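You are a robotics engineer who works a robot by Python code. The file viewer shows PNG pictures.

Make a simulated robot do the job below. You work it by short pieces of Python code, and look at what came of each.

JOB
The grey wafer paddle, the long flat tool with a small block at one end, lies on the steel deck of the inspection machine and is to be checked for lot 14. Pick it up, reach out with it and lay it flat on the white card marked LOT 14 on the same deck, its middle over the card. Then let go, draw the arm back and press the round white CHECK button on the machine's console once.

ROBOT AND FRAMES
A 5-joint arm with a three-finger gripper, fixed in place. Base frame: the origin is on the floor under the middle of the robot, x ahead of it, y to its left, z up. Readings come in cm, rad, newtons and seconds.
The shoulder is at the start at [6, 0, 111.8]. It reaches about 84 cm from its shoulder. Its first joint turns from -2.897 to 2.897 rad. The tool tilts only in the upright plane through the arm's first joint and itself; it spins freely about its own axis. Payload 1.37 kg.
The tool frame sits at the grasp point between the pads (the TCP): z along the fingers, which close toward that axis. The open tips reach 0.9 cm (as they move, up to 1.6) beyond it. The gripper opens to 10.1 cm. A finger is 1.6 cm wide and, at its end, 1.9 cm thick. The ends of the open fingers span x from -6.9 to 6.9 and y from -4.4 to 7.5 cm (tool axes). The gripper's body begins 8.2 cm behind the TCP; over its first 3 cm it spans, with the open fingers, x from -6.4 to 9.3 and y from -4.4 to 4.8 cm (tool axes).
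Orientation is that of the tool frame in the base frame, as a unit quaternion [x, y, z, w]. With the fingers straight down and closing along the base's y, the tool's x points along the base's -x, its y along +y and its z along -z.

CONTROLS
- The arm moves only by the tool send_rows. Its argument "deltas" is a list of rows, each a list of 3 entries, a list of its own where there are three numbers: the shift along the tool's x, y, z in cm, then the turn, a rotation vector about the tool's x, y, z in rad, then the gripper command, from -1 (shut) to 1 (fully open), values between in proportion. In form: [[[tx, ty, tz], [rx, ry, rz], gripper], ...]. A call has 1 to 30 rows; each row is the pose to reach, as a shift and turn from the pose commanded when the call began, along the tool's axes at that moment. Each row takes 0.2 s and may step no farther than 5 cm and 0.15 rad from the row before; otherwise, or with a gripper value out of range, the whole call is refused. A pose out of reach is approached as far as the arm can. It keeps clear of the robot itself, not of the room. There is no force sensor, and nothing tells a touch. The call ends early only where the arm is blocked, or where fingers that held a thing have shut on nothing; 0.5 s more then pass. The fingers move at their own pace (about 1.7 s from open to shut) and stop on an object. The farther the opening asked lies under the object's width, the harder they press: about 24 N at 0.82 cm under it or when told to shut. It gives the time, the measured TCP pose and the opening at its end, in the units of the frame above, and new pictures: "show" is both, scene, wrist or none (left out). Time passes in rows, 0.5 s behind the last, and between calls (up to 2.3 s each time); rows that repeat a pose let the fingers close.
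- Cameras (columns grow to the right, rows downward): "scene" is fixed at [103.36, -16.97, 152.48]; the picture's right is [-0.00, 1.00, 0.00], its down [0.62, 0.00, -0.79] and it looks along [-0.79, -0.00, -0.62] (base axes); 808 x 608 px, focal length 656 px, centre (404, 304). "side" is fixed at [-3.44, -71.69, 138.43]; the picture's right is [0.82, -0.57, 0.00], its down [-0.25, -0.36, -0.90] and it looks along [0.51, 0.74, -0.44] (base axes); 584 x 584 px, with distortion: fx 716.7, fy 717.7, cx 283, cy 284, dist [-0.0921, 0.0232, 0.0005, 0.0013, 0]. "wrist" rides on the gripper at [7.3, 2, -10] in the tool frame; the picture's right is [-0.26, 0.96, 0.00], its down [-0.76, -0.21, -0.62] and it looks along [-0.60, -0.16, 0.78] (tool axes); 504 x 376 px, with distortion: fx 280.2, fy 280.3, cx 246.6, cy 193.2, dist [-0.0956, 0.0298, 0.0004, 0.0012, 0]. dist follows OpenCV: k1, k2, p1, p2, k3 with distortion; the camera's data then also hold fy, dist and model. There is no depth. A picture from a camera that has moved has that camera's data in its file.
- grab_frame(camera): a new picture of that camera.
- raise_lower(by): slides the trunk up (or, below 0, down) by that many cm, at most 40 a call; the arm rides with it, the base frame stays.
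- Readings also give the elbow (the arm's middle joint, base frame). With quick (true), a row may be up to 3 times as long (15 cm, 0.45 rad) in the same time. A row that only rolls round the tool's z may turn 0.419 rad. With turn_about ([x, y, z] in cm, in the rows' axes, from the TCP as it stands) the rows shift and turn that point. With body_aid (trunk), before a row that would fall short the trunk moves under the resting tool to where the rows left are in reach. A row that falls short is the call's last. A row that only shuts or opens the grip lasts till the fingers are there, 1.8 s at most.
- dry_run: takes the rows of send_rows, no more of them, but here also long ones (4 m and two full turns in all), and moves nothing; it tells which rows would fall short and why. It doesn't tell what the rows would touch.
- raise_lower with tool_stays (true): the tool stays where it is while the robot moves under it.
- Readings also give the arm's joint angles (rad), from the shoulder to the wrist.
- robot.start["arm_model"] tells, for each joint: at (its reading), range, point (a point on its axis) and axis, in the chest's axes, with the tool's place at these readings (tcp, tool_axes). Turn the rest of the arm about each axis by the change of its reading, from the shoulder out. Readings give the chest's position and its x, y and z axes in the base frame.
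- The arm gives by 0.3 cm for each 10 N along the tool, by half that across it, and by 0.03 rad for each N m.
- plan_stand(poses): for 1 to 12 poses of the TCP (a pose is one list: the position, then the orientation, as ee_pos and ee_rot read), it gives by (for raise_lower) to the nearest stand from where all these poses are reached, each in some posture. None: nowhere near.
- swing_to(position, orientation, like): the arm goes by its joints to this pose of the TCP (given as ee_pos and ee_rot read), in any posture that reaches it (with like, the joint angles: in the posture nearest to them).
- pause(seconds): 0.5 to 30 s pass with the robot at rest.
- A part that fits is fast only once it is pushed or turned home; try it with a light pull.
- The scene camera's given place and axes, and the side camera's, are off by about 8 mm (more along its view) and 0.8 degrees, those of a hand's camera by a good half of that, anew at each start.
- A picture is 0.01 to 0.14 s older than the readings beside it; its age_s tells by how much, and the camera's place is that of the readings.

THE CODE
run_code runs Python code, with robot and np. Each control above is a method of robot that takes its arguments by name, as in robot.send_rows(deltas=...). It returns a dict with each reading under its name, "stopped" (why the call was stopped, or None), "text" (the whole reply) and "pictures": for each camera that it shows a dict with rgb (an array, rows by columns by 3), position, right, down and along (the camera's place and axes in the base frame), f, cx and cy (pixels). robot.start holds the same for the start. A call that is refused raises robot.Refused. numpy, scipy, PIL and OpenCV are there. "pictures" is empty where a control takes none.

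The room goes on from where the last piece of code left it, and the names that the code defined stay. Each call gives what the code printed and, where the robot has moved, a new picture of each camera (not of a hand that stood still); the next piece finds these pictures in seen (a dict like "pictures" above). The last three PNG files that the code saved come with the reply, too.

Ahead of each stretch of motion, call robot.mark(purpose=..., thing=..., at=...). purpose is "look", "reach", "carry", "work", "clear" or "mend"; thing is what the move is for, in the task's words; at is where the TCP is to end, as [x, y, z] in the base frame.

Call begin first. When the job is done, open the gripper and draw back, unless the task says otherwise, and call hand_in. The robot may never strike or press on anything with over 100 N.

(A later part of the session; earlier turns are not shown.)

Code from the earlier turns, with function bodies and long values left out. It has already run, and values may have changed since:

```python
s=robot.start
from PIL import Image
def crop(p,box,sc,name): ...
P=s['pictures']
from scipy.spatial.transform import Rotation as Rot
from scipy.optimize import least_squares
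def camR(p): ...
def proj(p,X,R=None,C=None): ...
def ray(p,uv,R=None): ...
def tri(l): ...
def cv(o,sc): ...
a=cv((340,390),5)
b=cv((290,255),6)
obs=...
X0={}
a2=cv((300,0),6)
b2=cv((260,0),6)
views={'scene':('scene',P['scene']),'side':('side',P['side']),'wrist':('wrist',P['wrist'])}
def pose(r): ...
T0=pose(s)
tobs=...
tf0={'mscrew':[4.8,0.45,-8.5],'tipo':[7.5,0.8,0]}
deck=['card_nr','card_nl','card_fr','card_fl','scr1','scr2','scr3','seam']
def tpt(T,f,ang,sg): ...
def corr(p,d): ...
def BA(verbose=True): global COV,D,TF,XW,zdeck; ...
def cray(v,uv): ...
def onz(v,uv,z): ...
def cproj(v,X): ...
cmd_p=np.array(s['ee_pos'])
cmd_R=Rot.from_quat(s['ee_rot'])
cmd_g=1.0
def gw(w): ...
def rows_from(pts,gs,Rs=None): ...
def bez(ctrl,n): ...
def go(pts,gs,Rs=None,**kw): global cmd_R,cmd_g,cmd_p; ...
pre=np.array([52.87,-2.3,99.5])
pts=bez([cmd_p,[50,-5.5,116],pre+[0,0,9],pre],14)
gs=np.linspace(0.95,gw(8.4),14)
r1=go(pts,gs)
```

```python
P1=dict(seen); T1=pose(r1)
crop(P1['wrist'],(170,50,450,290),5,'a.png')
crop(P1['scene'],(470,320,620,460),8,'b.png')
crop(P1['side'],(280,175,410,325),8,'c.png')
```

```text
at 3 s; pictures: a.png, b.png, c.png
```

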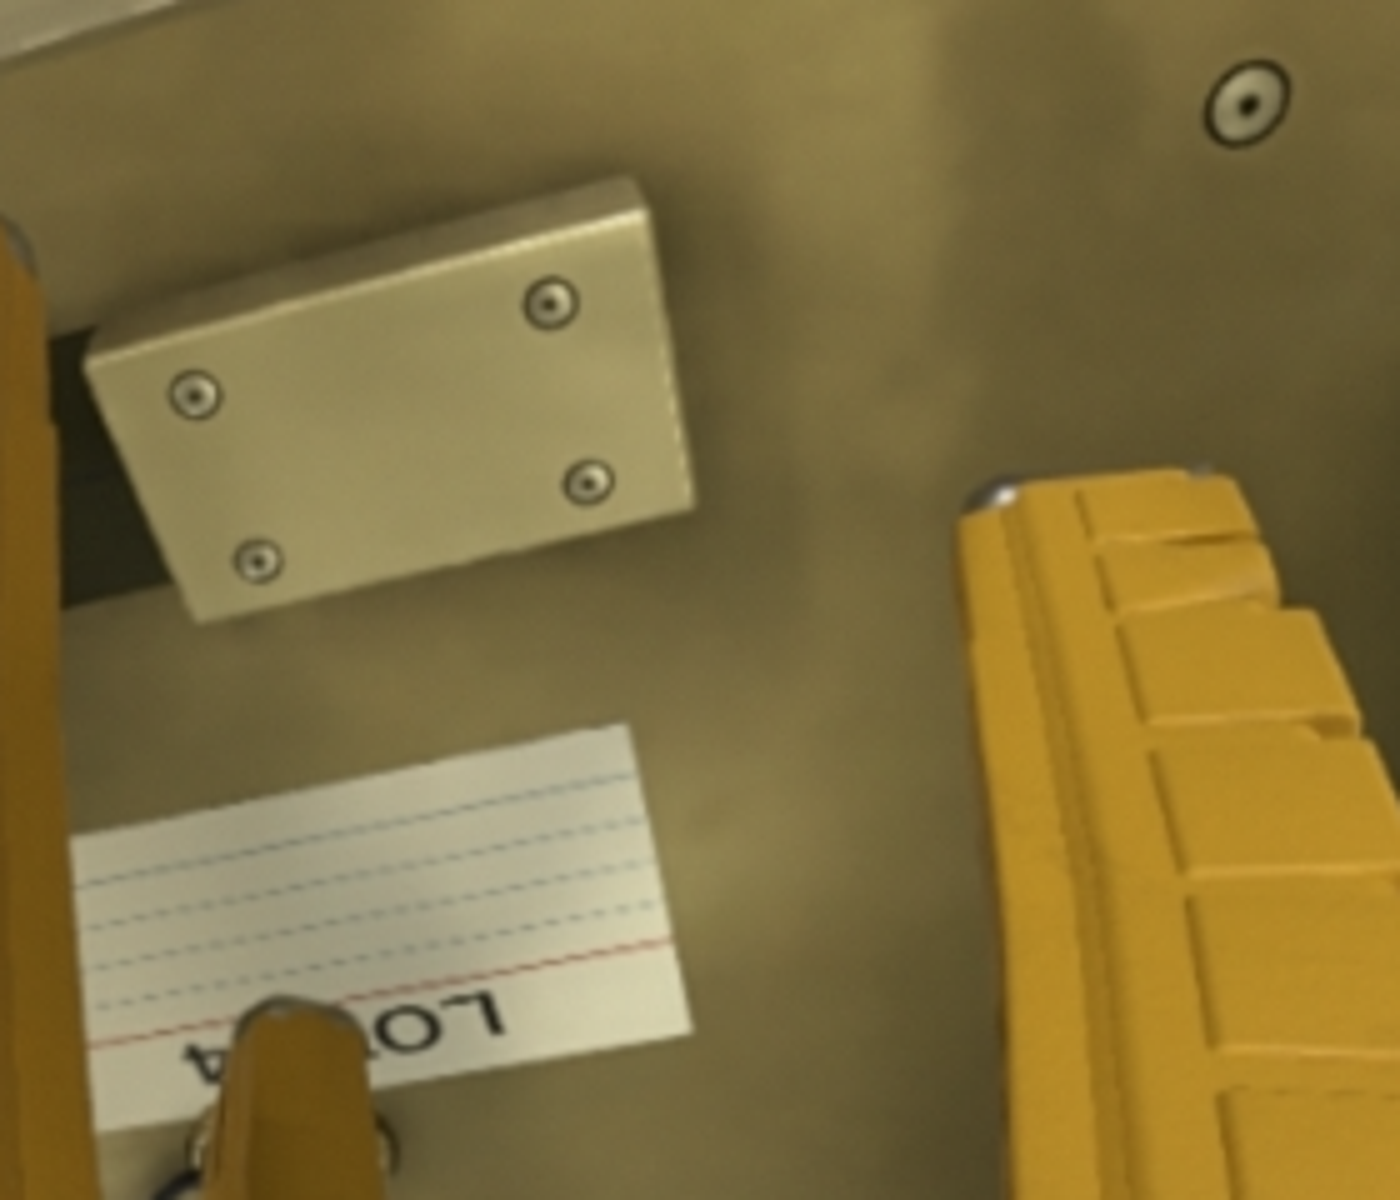

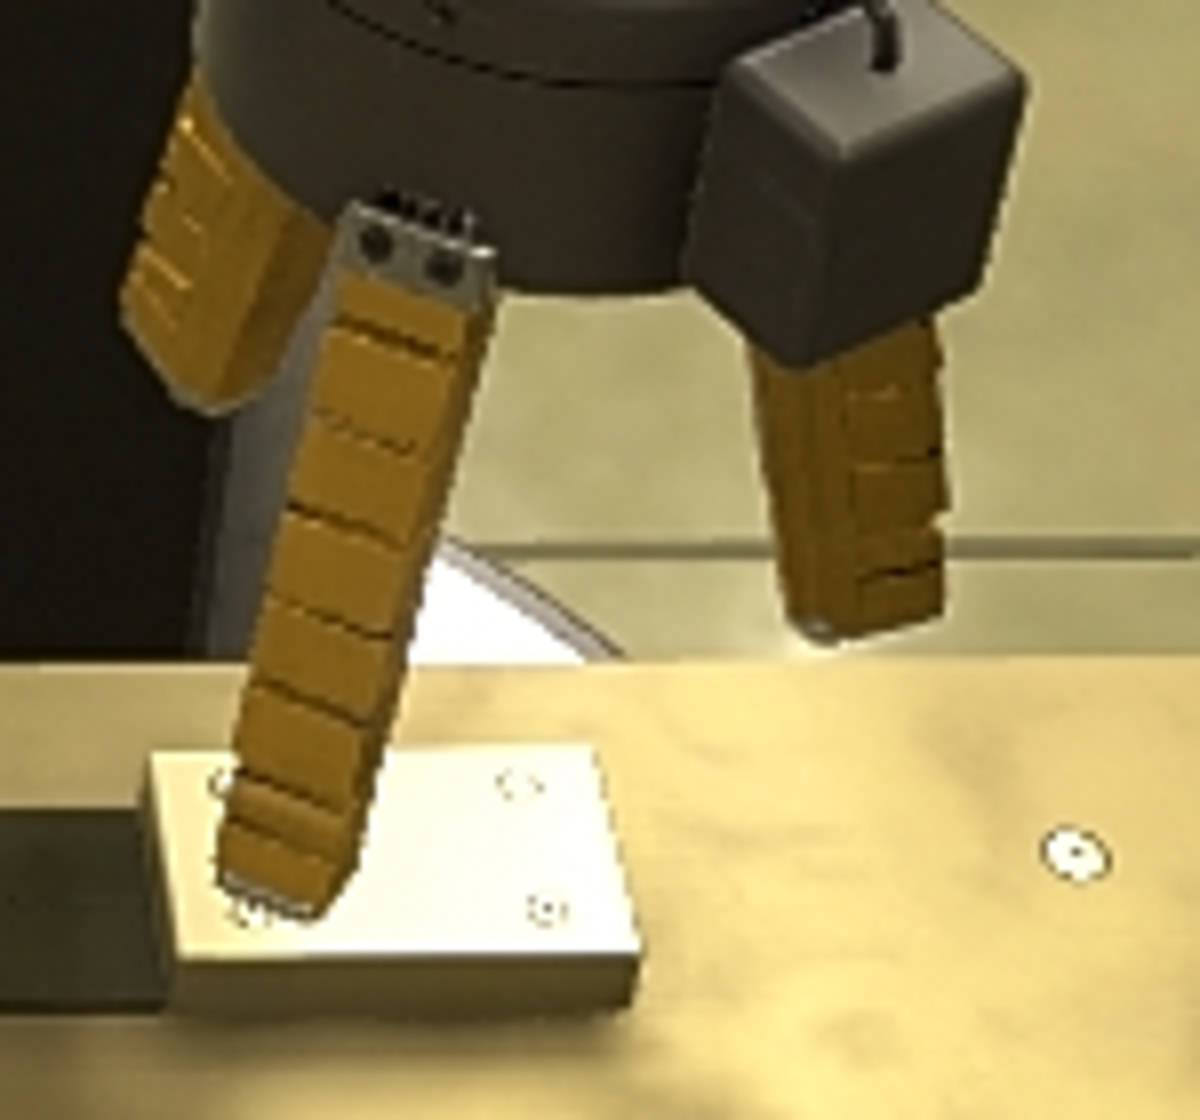

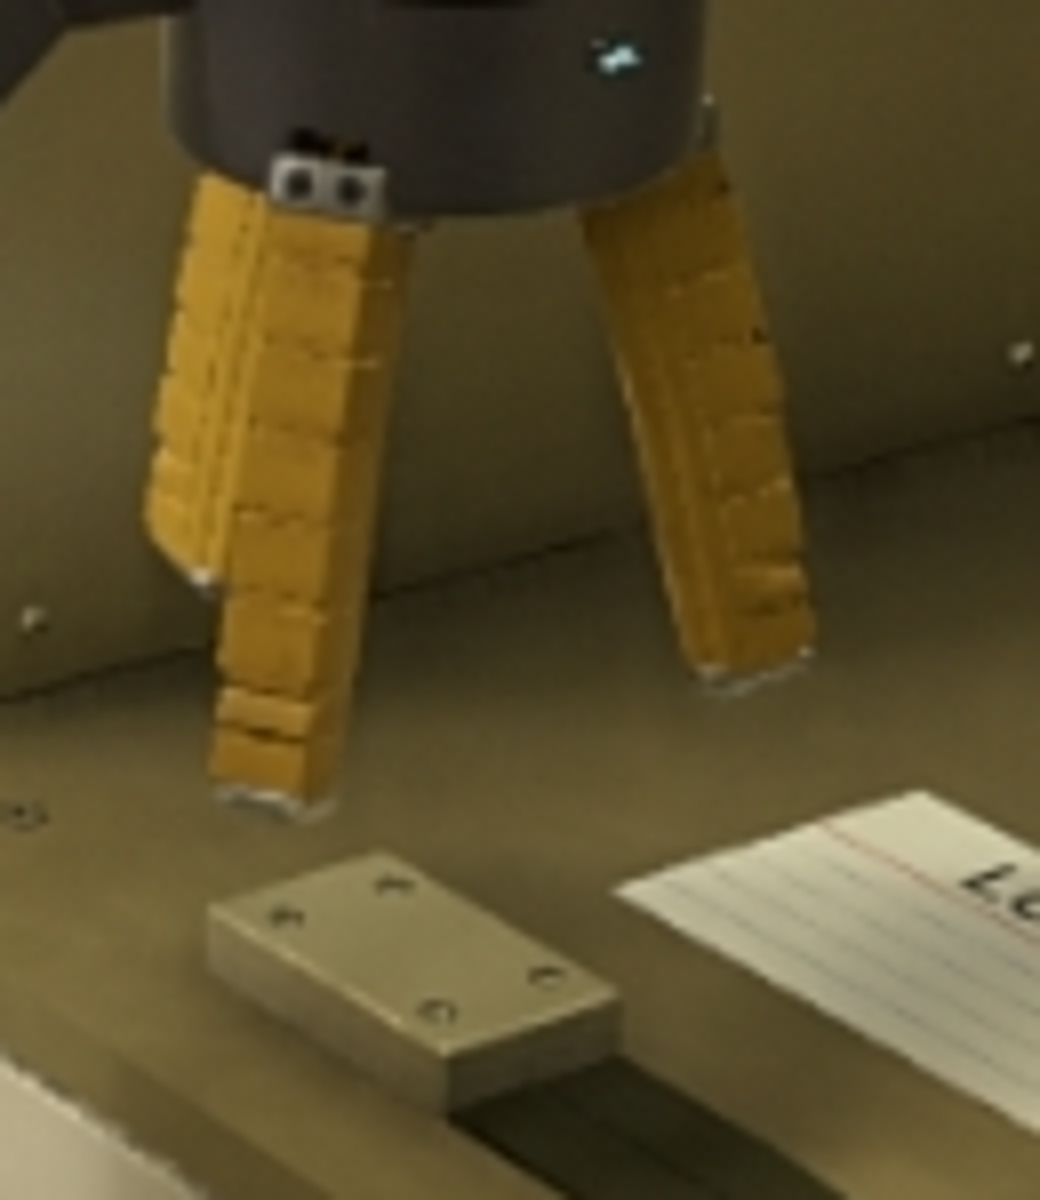

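```python
w=cv((170,50),5); sc=cv((470,320),8); sd_=cv((280,175),8)
views['w1']=('wrist',P1['wrist'])
for k,uv in dict(s_nr=w(195,395),s_nl=w(550,303),s_fr=w(258,561),s_fl=w(588,483),b_nr=w(86,363),b_nl=w(648,211),b_fr=w(197,623),b_fl=w(695,508),scr3=w(1248,104),card_nl=w(628,724),card_fl=w(693,1033),ring=(33.5,186.5)).items(): obs[k]['w1']=uv
obs['scr3']['scene']=sc(1076,854); obs['scr3']['side']=sd_(22,816)
tobs+=[('scene',T1,'mscrew',210,+1,sc(376,243)),('scene',T1,'mscrew',210,-1,sc(444,265)),
       ('side',T1,'mscrew',330,+1,sd_(299,184)),('side',T1,'mscrew',330,-1,sd_(349,190)),
       ('scene',T1,'tipo1',210,+1,sc(218,874)),('scene',T1,'tipo1',210,-1,sc(322,910)),
       ('side',T1,'tipo1',330,+1,sd_(208,782)),('side',T1,'tipo1',330,-1,sd_(303,796)),
       ('side',T1,'tipo1',210,+1,sd_(808,650)),
       ('side',T1,'tipi1',210,0,sd_(698,678)),('scene',T1,'tipi1',90,0,sc(795,625)),('w1',T1,'tipi1',90,0,w(965,508)),('w1',T1,'tipi1',210,0,w(285,997))]
tf0['tipo1']=[6.2,.8,0.5]; tf0['tipi1']=[4.4,0.1,1]
import numpy.linalg as la
_inv=np.linalg.inv
np.linalg.inv=lambda A:_inv(A+1e-9*np.eye(len(A)))
BA()
np.linalg.inv=_inv
print(onz('w1',w(630,177),zdeck),onz('w1',w(100,325),zdeck))
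```

```text
cost 31.586539493748276 deck 92.77362791478835 0.2934406474241312
scene [-0.1   0.15 -0.91] [-0.21  0.94  0.27]
side [0.35 0.03 0.07] [ 0.28  0.26 -0.15]
wrist [-0.12 -0.02  0.01] [ 0.32  0.   -0.01]
card_nr [ 59.29 -13.25  92.79] [0.07 0.06 0.29]
card_nl [59.34 -0.53 92.79] [0.06 0.05 0.29]
card_fr [ 66.88 -13.24  92.82] [0.08 0.06 0.29]
card_fl [66.93 -0.57 92.82] [0.06 0.06 0.29]
s_nr [51.91 -4.67 94.19] [0.06 0.05 0.29]
s_nl [51.91 -0.4  94.21] [0.06 0.05 0.3 ]
s_fr [54.31 -4.68 94.18] [0.06 0.05 0.29]
s_fl [54.32 -0.41 94.18] [0.06 0.05 0.3 ]
b_nr [51.22 -5.8  94.05] [0.06 0.05 0.3 ]
b_nl [51.19  0.86 94.1 ] [0.06 0.05 0.3 ]
b_fr [55.05 -5.81 94.07] [0.06 0.05 0.29]
b_fl [55.06  0.84 94.12] [0.06 0.05 0.3 ]
ring [ 53.05 -19.76  93.  ] [0.07 0.06 0.29]
scr1 [ 55.05 -27.22  92.73] [0.09 0.06 0.29]
scr2 [ 55.07 -29.24  92.75] [0.1  0.07 0.29]
seam [ 48.09 -28.23  92.71] [0.09 0.07 0.3 ]
check [ 36.29 -34.73  92.27] [0.1  0.09 0.3 ]
align [ 36.28 -41.73  92.25] [0.13 0.1  0.31]
disp_n [ 40.77 -35.08  91.29] [0.11 0.09 0.3 ]
disp_f [ 45.24 -35.07  91.3 ] [0.11 0.08 0.3 ]
scr3 [52.16  8.07 92.77] [0.06 0.06 0.3 ]
load [ 36.23 -48.7   92.29] [0.13 0.11 0.3 ]
{'mscrew': array([ 4.42,  0.44, -9.85]), 'tipo': array([ 7.64,  0.77, -0.95]), 'tipo1': array([ 6.67,  0.76, -0.41]), 'tipi1': array([5.11000e+00, 1.11759e+03, 7.40000e-01])}
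[('tipo1210', 'scene', array([-1.2, -1.5])), ('tipo1210', 'scene', array([-0.7, -0.5])), ('tipo1330', 'side', array([-0.8,  0.8])), ('tipi1210', 'side', array([0.8, 2.4])), ('tipi190', 'w1', array([0.8, 1.8])), ('tipi1210', 'w1', array([ 2.3, -1.2]))]
[51.2199429   0.85228519 92.77362791] [51.26810136 -5.86674805 92.77362791]
at 3 s; pictures: none, as the robot has not moved
```

```python
def onfinger(v,uv,T,ang,off=0):
    C,d=cray(v,uv); C=T[1].T@(C-T[0]); d=T[1].T@d
    an=np.radians(ang); er=np.array([np.cos(an),np.sin(an),0]); et=np.array([-np.sin(an),np.cos(an),0])
    X=C+d*(off-C@et)/(d@et); return np.array([X@er,X[2]]).round(2)
for off in (-0.7,0,0.7):
    print(off,'open',onfinger('scene',a2(820,865),T0,90,off),onfinger('scene',a2(915,825),T0,90,off),onfinger('side',b2(825,712),T0,210,off),onfinger('side',b2(935,660),T0,210,off))
    print(off,'8.3 ',onfinger('scene',sc(822,645),T1,90,off),onfinger('scene',sc(942,615),T1,90,off),onfinger('side',sd_(725,696),T1,210,off),onfinger('side',sd_(812,662),T1,210,off))
crop(P1['side'],(352,225,397,270),20,'a.png')
crop(P['side'],(380,80,425,125),20,'b.png')
crop(P1['wrist'],(345,130,445,210),10,'c.png')
```

```text
-0.7 open [6.41 0.71] [ 8.07 -0.04] [6.48 0.39] [ 8.22 -0.44]
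-0.7 8.3  [5.83 2.  ] [7.45 1.4 ] [5.62 1.04] [7.1  0.44]
0 open [6.36 0.39] [ 8.   -0.36] [6.3  0.24] [ 8.03 -0.59]
0 8.3  [5.55 1.26] [7.15 0.66] [5.47 0.72] [6.94 0.13]
0.7 open [6.31 0.07] [ 7.94 -0.67] [6.13 0.08] [ 7.84 -0.74]
0.7 8.3  [5.28 0.51] [ 6.86 -0.08] [5.31 0.4 ] [ 6.78 -0.18]
at 3 s; pictures: a.png, b.png, c.png
```

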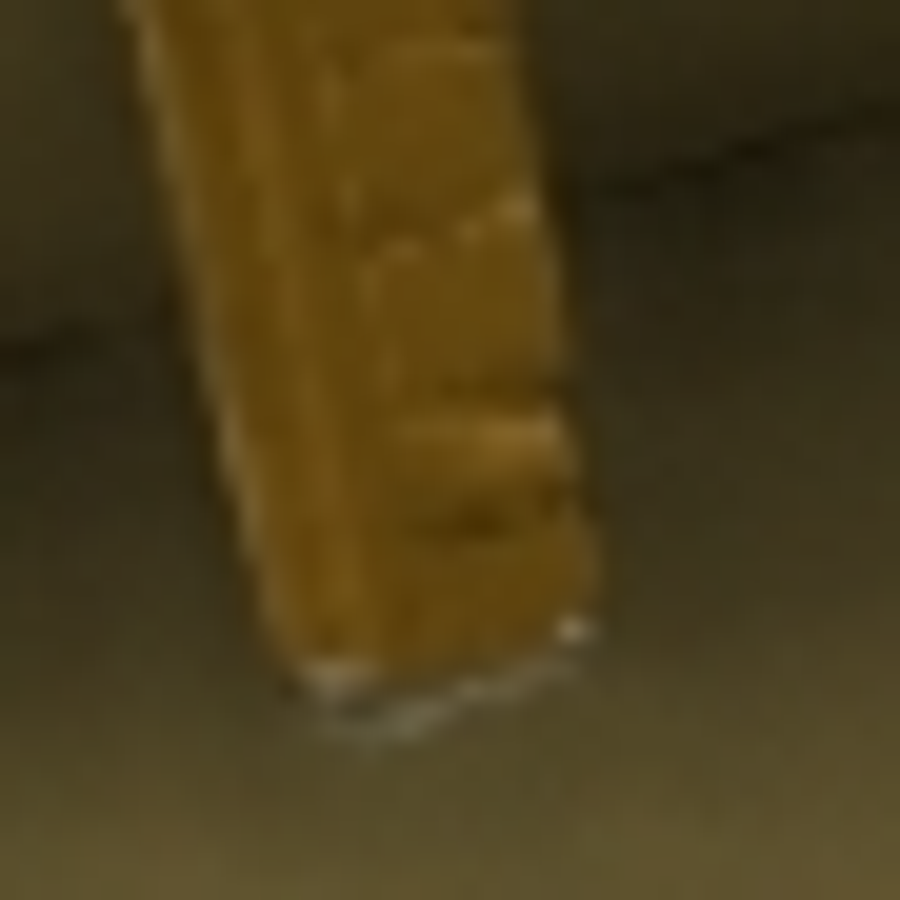

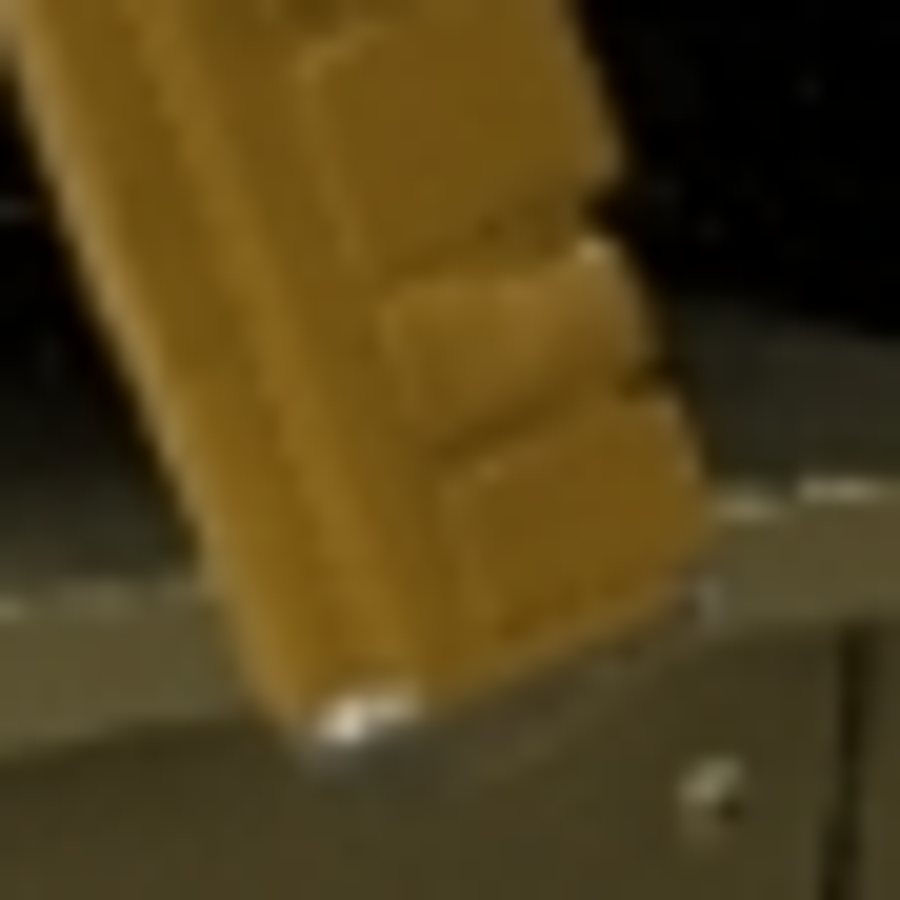

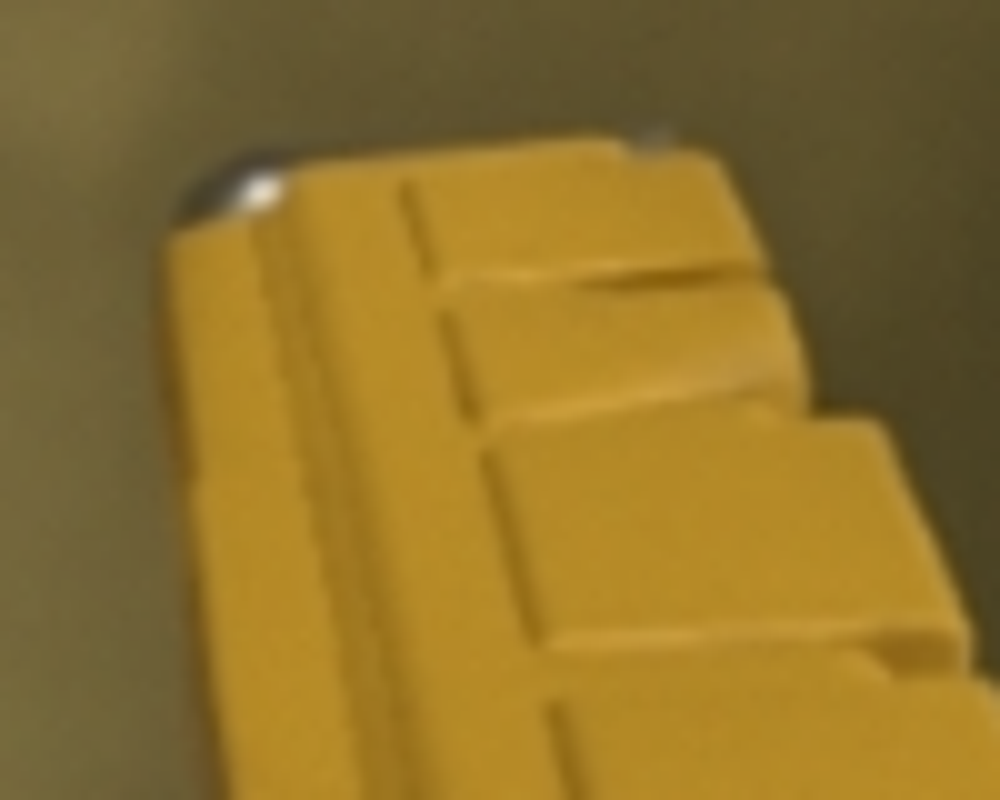

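```python
from PIL import ImageDraw
def overlay(v,p,box,scl,name,curves):
    im=Image.fromarray(p['rgb']).crop(box); im=im.resize((im.width*scl,im.height*scl),Image.BICUBIC); d=ImageDraw.Draw(im)
    for X,col in curves:
        uv=(proj(p,X,*corr(p,D[v]))-box[:2])*scl
        for u,vv in uv: d.ellipse([u-2,vv-2,u+2,vv+2],fill=col)
    im.save(name)
an=np.linspace(0,2*np.pi,80)
def circ(T,r,z): return T[0]+np.stack([r*np.cos(an),r*np.sin(an),0*an+z],1)@T[1].T
Wc=T1[0]+T1[1]@np.array([0,0,-23.49]); ax=np.array([np.sin(.052),np.cos(.052),0])
cur=[(Wc+np.linspace(-6,6,13)[:,None]*ax,'red'),(circ(T1,4.4,-8.2),'cyan'),(circ(T1,4.4,-9.2),'lime')]
overlay('side',P1['side'],(250,35,400,215),7,'a.png',cur)
overlay('scene',P1['scene'],(480,150,630,380),5,'b.png',cur)
overlay('side',P['side'],(270,0,420,60),8,'c.png',[(circ(T0,4.4,-8.2),'cyan'),(circ(T0,4.4,-9.2),'lime')])
```

```text
at 3 s; pictures: a.png, b.png, c.png
```

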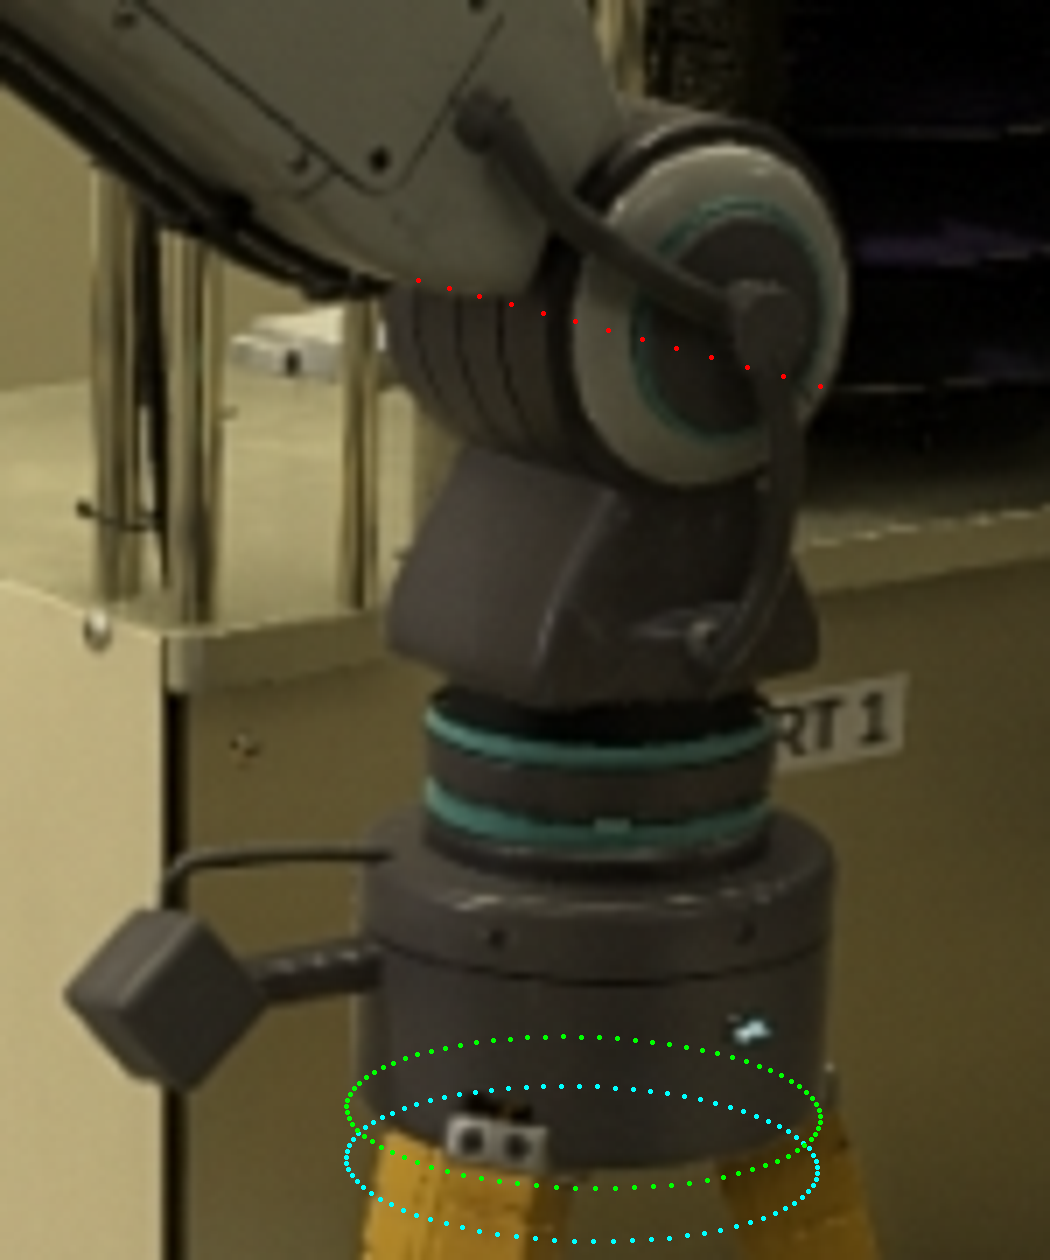

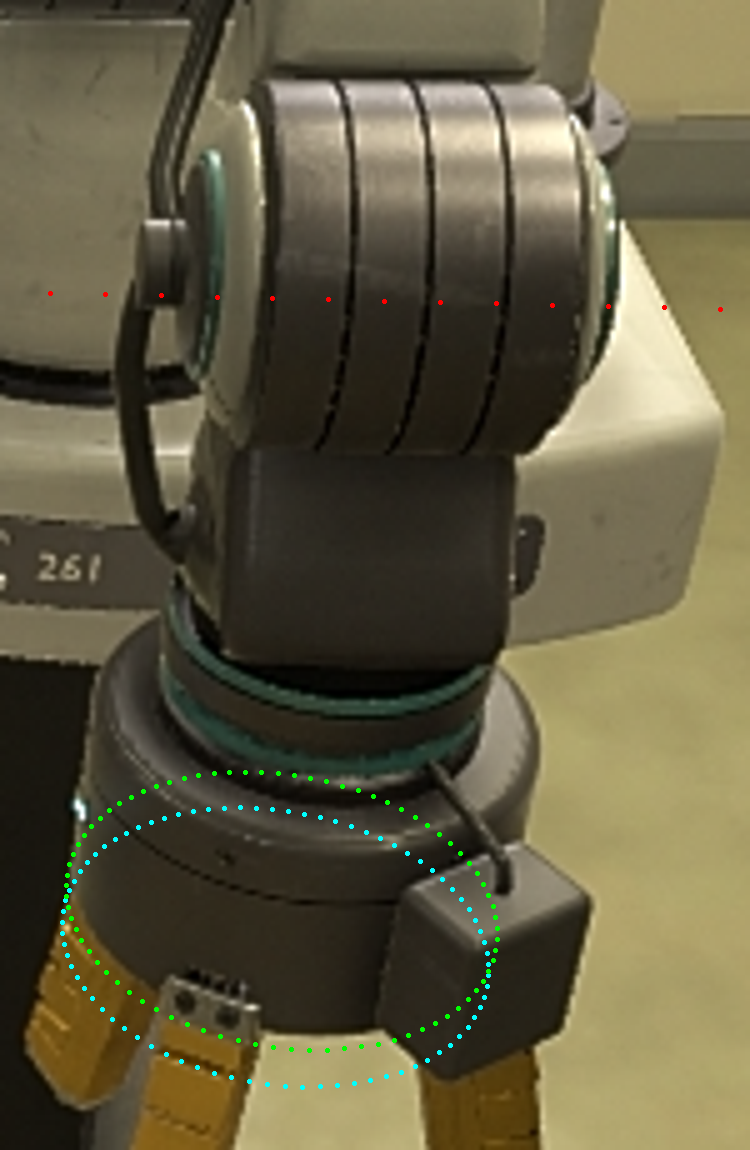

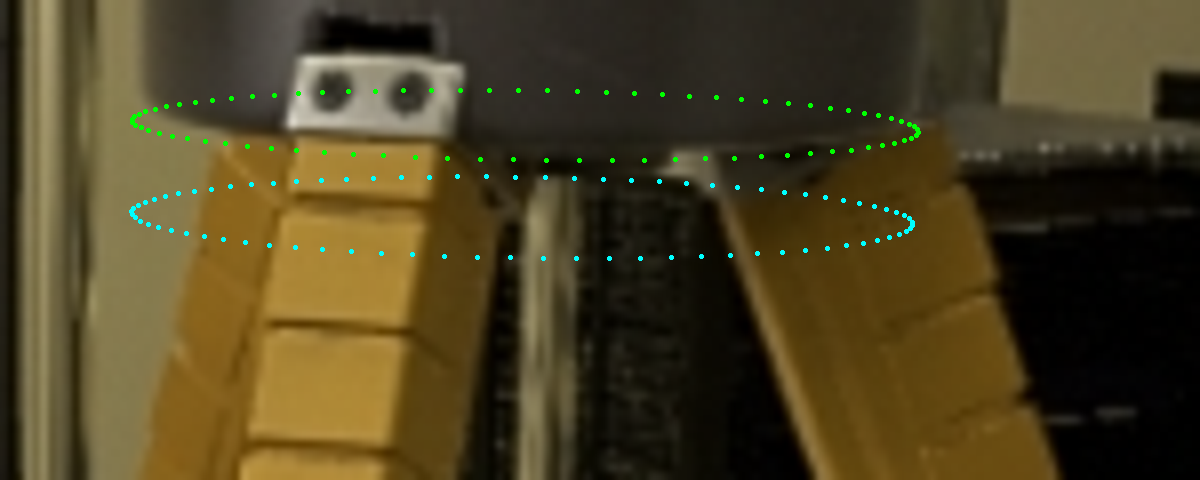

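```python
tobs=[t for t in tobs if t[2]!='tipi1']; tf0.pop('tipi1',None)
so_=cv((250,35),7); sn=cv((480,150),5); s0=cv((270,0),8)
# line constraints: (view, uv, point, direction, sigma cm)
lines=[('side',so_(727,320),Wc,ax,.1),('scene',sn(200,264),Wc,ax,.1),('scene',sn(400,267),Wc,ax,.1),
       ('side',so_(600,750),T1[0],T1[1][:,2],.08),('side',so_(597,900),T1[0],T1[1][:,2],.08),('side',sd_(436,110),T1[0],T1[1][:,2],.08),
       ('scene',sn(317,725),T1[0],T1[1][:,2],.1),('side',s0(530,90),T0[0],T0[1][:,2],.08)]
def BA(verbose=True):
    global D,XW,TF,zdeck,COV
    keys=list(obs); tk=list(tf0)
    for k in keys:
        if k not in X0: X0[k]=tri([(views[v][1]['position'],ray(views[v][1],uv)) for v,uv in obs[k].items()])[0]
    wv=[v for v in views if views[v][0]=='wrist']
    x0=np.concatenate([np.zeros(18),[93],np.concatenate([X0[k] for k in keys]),np.concatenate([tf0[k] for k in tk]),np.zeros(6*len(wv))])
    def un(x):
        D=dict(scene=x[:6],side=x[6:12],wrist=x[12:18])
        XW={k:x[19+3*i:22+3*i] for i,k in enumerate(keys)}; n=19+3*len(keys)
        TF={k:x[n+3*i:n+3+3*i] for i,k in enumerate(tk)}; n+=3*len(tk)
        E={v:x[n+6*i:n+6+6*i] for i,v in enumerate(wv)}
        return D,x[18],XW,TF,E
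    def res(x,lab=None):
        D,z,XW,TF,E=un(x); r=[]
        for cn,d in D.items():
            k=0.6 if cn=='wrist' else 1
            r+=list(d[:3]/(k*np.array([.6,.6,1.0])))+list(d[3:]/(k*np.radians(.65)))
        for e in E.values(): r+=list(e[:3]/0.06)+list(e[3:]/0.002)
        RC={v:corr(p,D[cn]+E.get(v,0)) for v,(cn,p) in views.items()}
        for k,o in obs.items():
            for v,uv in o.items():
                e=proj(views[v][1],XW[k],*RC[v])[0]-uv; r+=list(e/0.4)
                if lab is not None: lab.append((k,v,e))
        for v,T,f,ang,sg,uv in tobs:
            e=proj(views[v][1],tpt(T,TF[f],ang,sg),*RC[v])[0]-uv; r+=list(e/1.2)
            if lab is not None: lab.append((f+str(ang),v,e))
        for v,uv,p0,dd,sg in lines:
            R,C=RC[v]; n=np.cross(ray(views[v][1],uv,R),dd); e=(C-p0)@n/np.linalg.norm(n); r.append(e/sg)
            if lab is not None: lab.append(('line(mm)',v,np.array([e*10])))
        for k in deck: r.append((XW[k][2]-z)/0.06)
        return np.array(r)
    so=least_squares(res,x0,loss='soft_l1',f_scale=2,x_scale='jac')
    D,zdeck,XW,TF,E=un(so.x); COV=np.linalg.inv(so.jac.T@so.jac); sd=un(np.sqrt(np.diag(COV)))
    lab=[];res(so.x,lab)
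    if verbose:
        print('cost',so.cost,'deck',zdeck,sd[1])
        for cn,d in list(D.items())+list(E.items()): print(cn,d[:3].round(2),np.degrees(d[3:]).round(2))
        for k in keys: print(k,XW[k].round(2),sd[2][k].round(2))
        print({k:v.round(2) for k,v in TF.items()})
        print([(k,v,e.round(1)) for k,v,e in lab if np.linalg.norm(e)>0.8])
BA()
print('tip',onz('scene',a(95,220),zdeck+.25))
```

```text
cost 20.93549275853695 deck 92.15270894387757 0.12289846614669357
scene [ 0.21  0.99 -0.46] [0.1  0.61 0.22]
side [0.46 0.49 0.11] [ 0.16  0.16 -0.31]
wrist [-0.3  -0.45  0.44] [ 0.34  0.07 -0.22]
wrist [0.   0.03 0.01] [ 0. -0. -0.]
w1 [-0.01 -0.05 -0.01] [ 0.03  0.01 -0.01]
card_nr [ 59.18 -13.35  92.16] [0.09 0.07 0.13]
card_nl [59.17 -0.65 92.15] [0.08 0.07 0.12]
card_fr [ 66.78 -13.31  92.2 ] [0.09 0.07 0.13]
card_fl [66.77 -0.65 92.18] [0.08 0.07 0.12]
s_nr [51.75 -4.82 93.56] [0.07 0.06 0.12]
s_nl [51.74 -0.55 93.57] [0.07 0.07 0.12]
s_fr [54.15 -4.82 93.55] [0.07 0.06 0.12]
s_fl [54.15 -0.54 93.54] [0.07 0.07 0.12]
b_nr [51.06 -5.95 93.43] [0.08 0.07 0.12]
b_nl [51.01  0.71 93.46] [0.07 0.07 0.13]
b_fr [54.9  -5.94 93.44] [0.08 0.06 0.12]
b_fl [54.89  0.71 93.48] [0.08 0.07 0.12]
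ring [ 52.95 -19.88  92.4 ] [0.09 0.07 0.13]
scr1 [ 54.99 -27.34  92.13] [0.11 0.08 0.13]
scr2 [ 55.01 -29.35  92.15] [0.11 0.09 0.13]
seam [ 48.02 -28.38  92.12] [0.11 0.09 0.13]
check [ 36.22 -34.93  91.73] [0.13 0.11 0.15]
align [ 36.22 -41.94  91.73] [0.15 0.13 0.16]
disp_n [ 40.7  -35.27  90.75] [0.13 0.11 0.15]
disp_f [ 45.18 -35.24  90.75] [0.13 0.11 0.15]
scr3 [51.95  7.91 92.14] [0.08 0.09 0.13]
load [ 36.23 -48.88  91.74] [0.16 0.14 0.16]
{'mscrew': array([ 4.55,  0.44, -9.28]), 'tipo': array([ 7.75,  0.78, -0.36]), 'tipo1': array([6.66, 0.75, 0.25])}
[]
tip [ 53.09369084 -21.31716815  92.40270894]
at 3 s; pictures: none, as the robot has not moved
```

```python
G=np.array([52.93,-2.08,93.98])
robot.mark(purpose='reach',thing='grey wafer paddle',at=G.tolist())
pts=bez([cmd_p,G+[0,0,2.5],G],6)
r2=go(pts,np.linspace(cmd_g,gw(7.2),7)[1:],show='both')
P2=dict(r2['pictures']); P2['side']=robot.grab_frame(camera='side')['pictures']['side']
crop(P2['wrist'],(100,60,450,330),3,'a.png')
crop(P2['scene'],(470,370,600,480),8,'b.png')
crop(P2['side'],(285,235,395,335),10,'c.png')
```

```text
t: 5.4
ee_pos: [53.0, -2.17, 93.84]
ee_rot: [0.001, 1.0, 0.0, -0.001]
grip_width: 7.1
joint angles: [0.045, 0.77, 0.0, 1.588, 0.0, 0.785, -0.044]
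elbow: [31.97, -1.29, 133.31]
joints allow a turn about the tool's z of: [2.967, -2.967]
trunk travel left (down, up): [-51.7, 7.3]
chest position: [-0.03, 0.06, 111.79]
chest axes: [[1.0, 0.0, -0.0002], [0.0, 1.0, -0.0006], [0.0002, 0.0006, 1.0]]
at 5 s; pictures: scene, wrist, side, a.png, b.png, c.png
```

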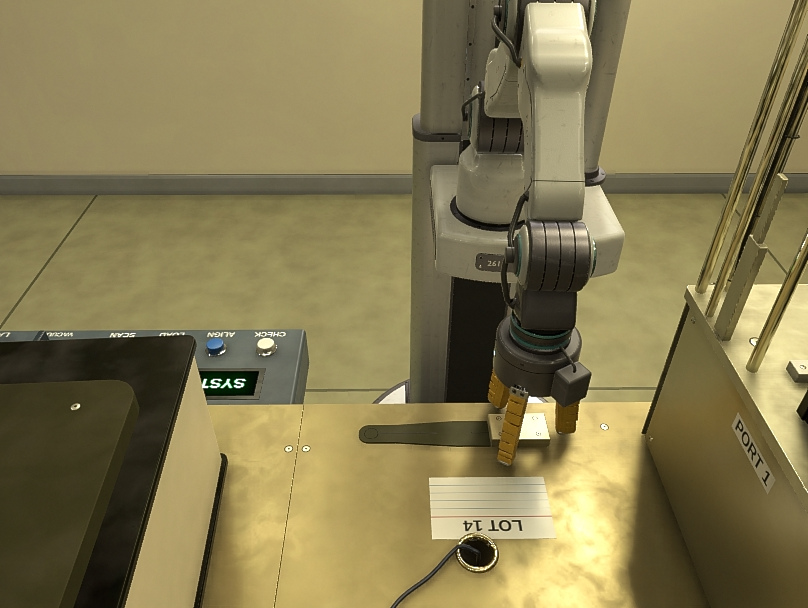

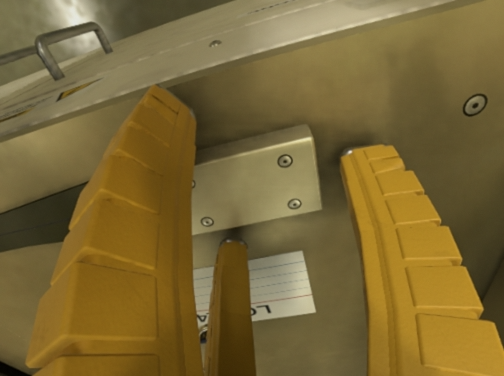

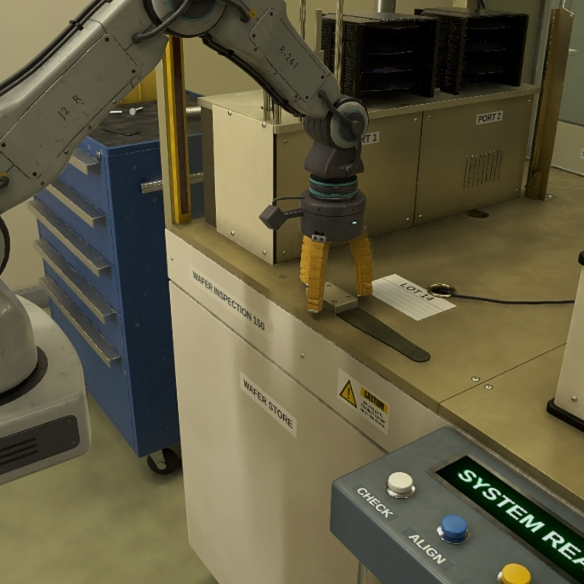

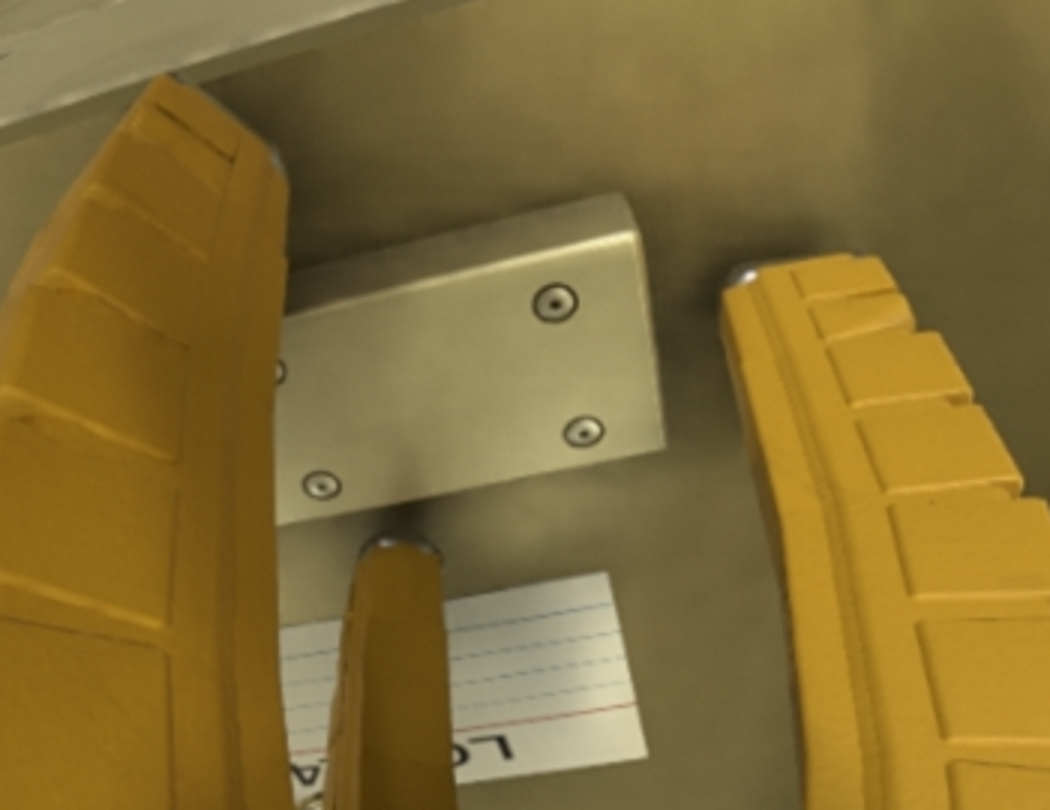

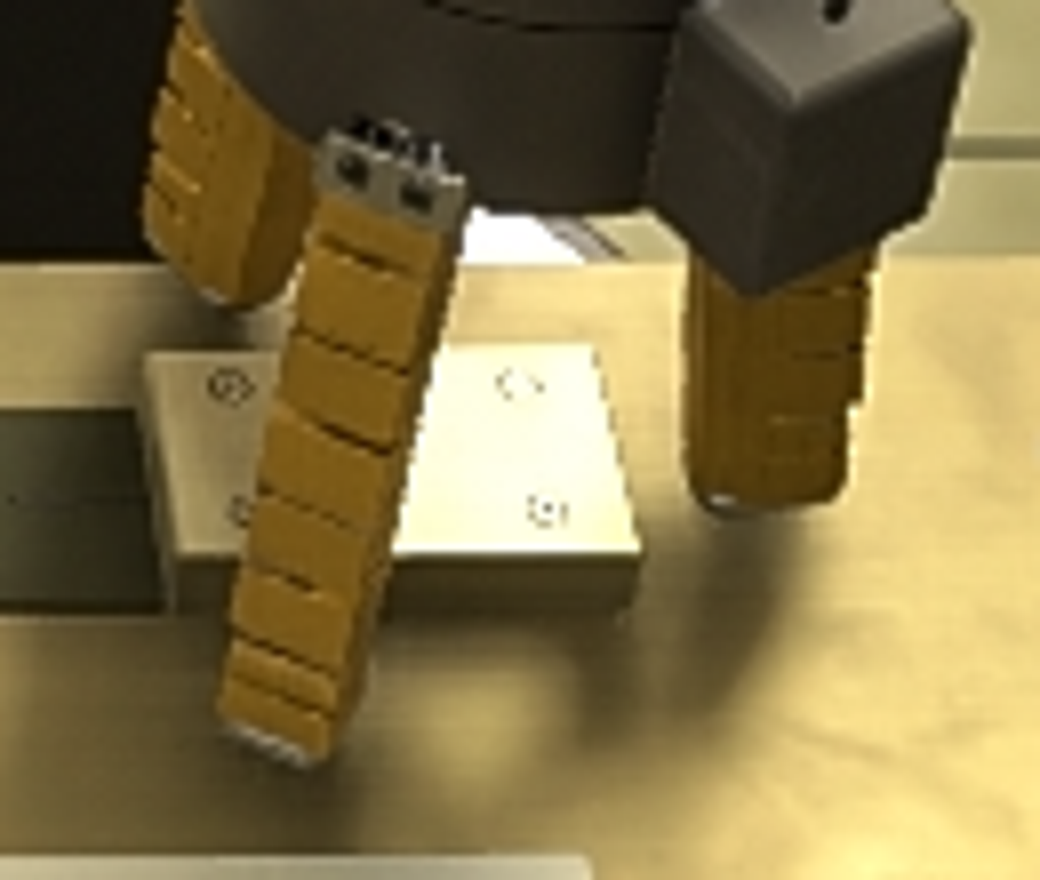

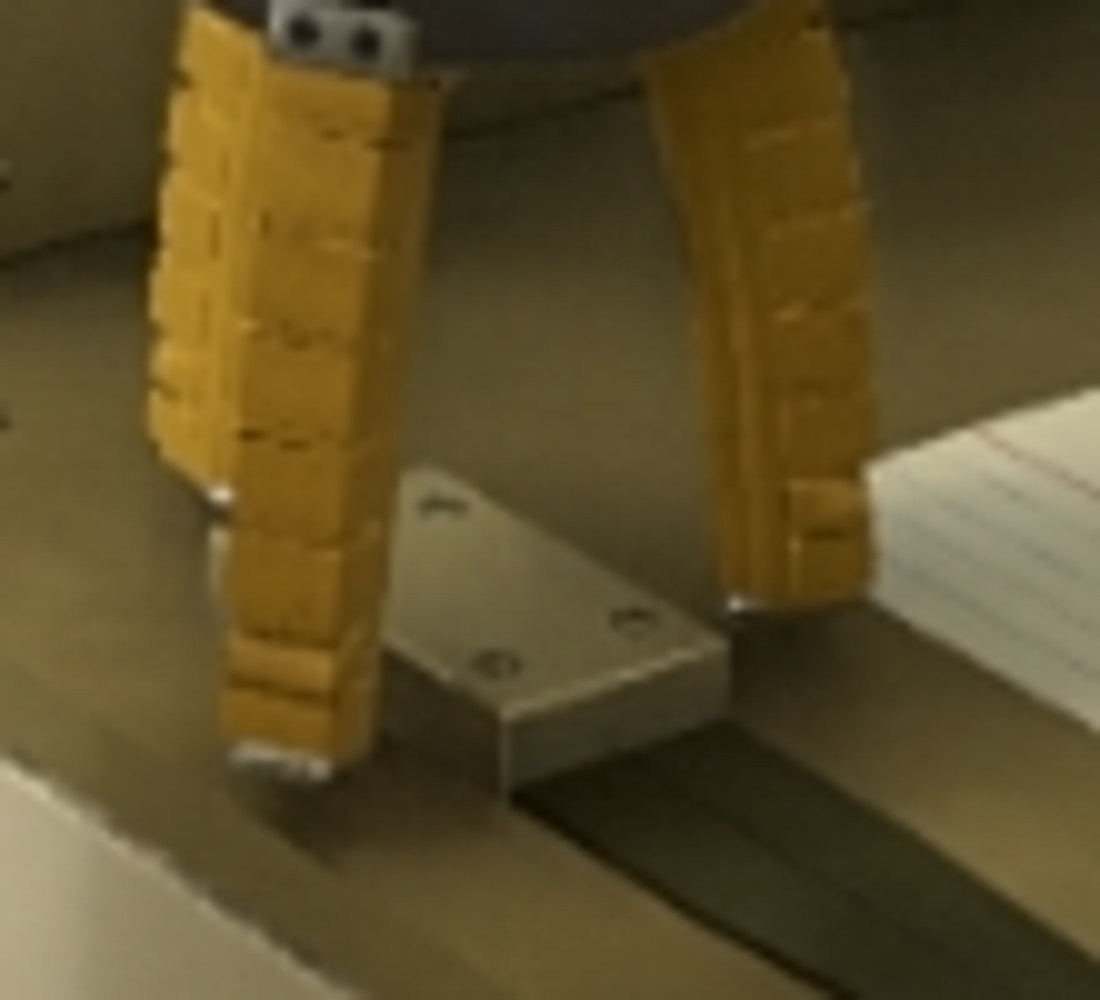

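```python
r3=go([cmd_p],[gw(2.6)])
def snap():
    return {c:robot.grab_frame(camera=c)['pictures'][c] for c in ('scene','side','wrist')}
P3=snap()
crop(P3['wrist'],(100,60,450,330),3,'a.png')
crop(P3['scene'],(470,370,600,480),8,'b.png')
crop(P3['side'],(285,235,445,375),7,'c.png')
```

```text
t: 6.6
ee_pos: [53.06, -2.11, 94.07]
ee_rot: [0.001, 1.0, 0.0, -0.001]
grip_width: 4.04
joint angles: [0.045, 0.768, 0.0, 1.585, 0.0, 0.791, -0.045]
elbow: [31.97, -1.29, 133.31]
joints allow a turn about the tool's z of: [2.967, -2.967]
trunk travel left (down, up): [-51.7, 7.3]
chest position: [-0.06, 0.07, 111.79]
chest axes: [[1.0, 0.0, 0.0], [0.0, 1.0, -0.0007], [0.0, 0.0007, 1.0]]
at 7 s; pictures: scene, wrist, side, a.png, b.png, c.png
```

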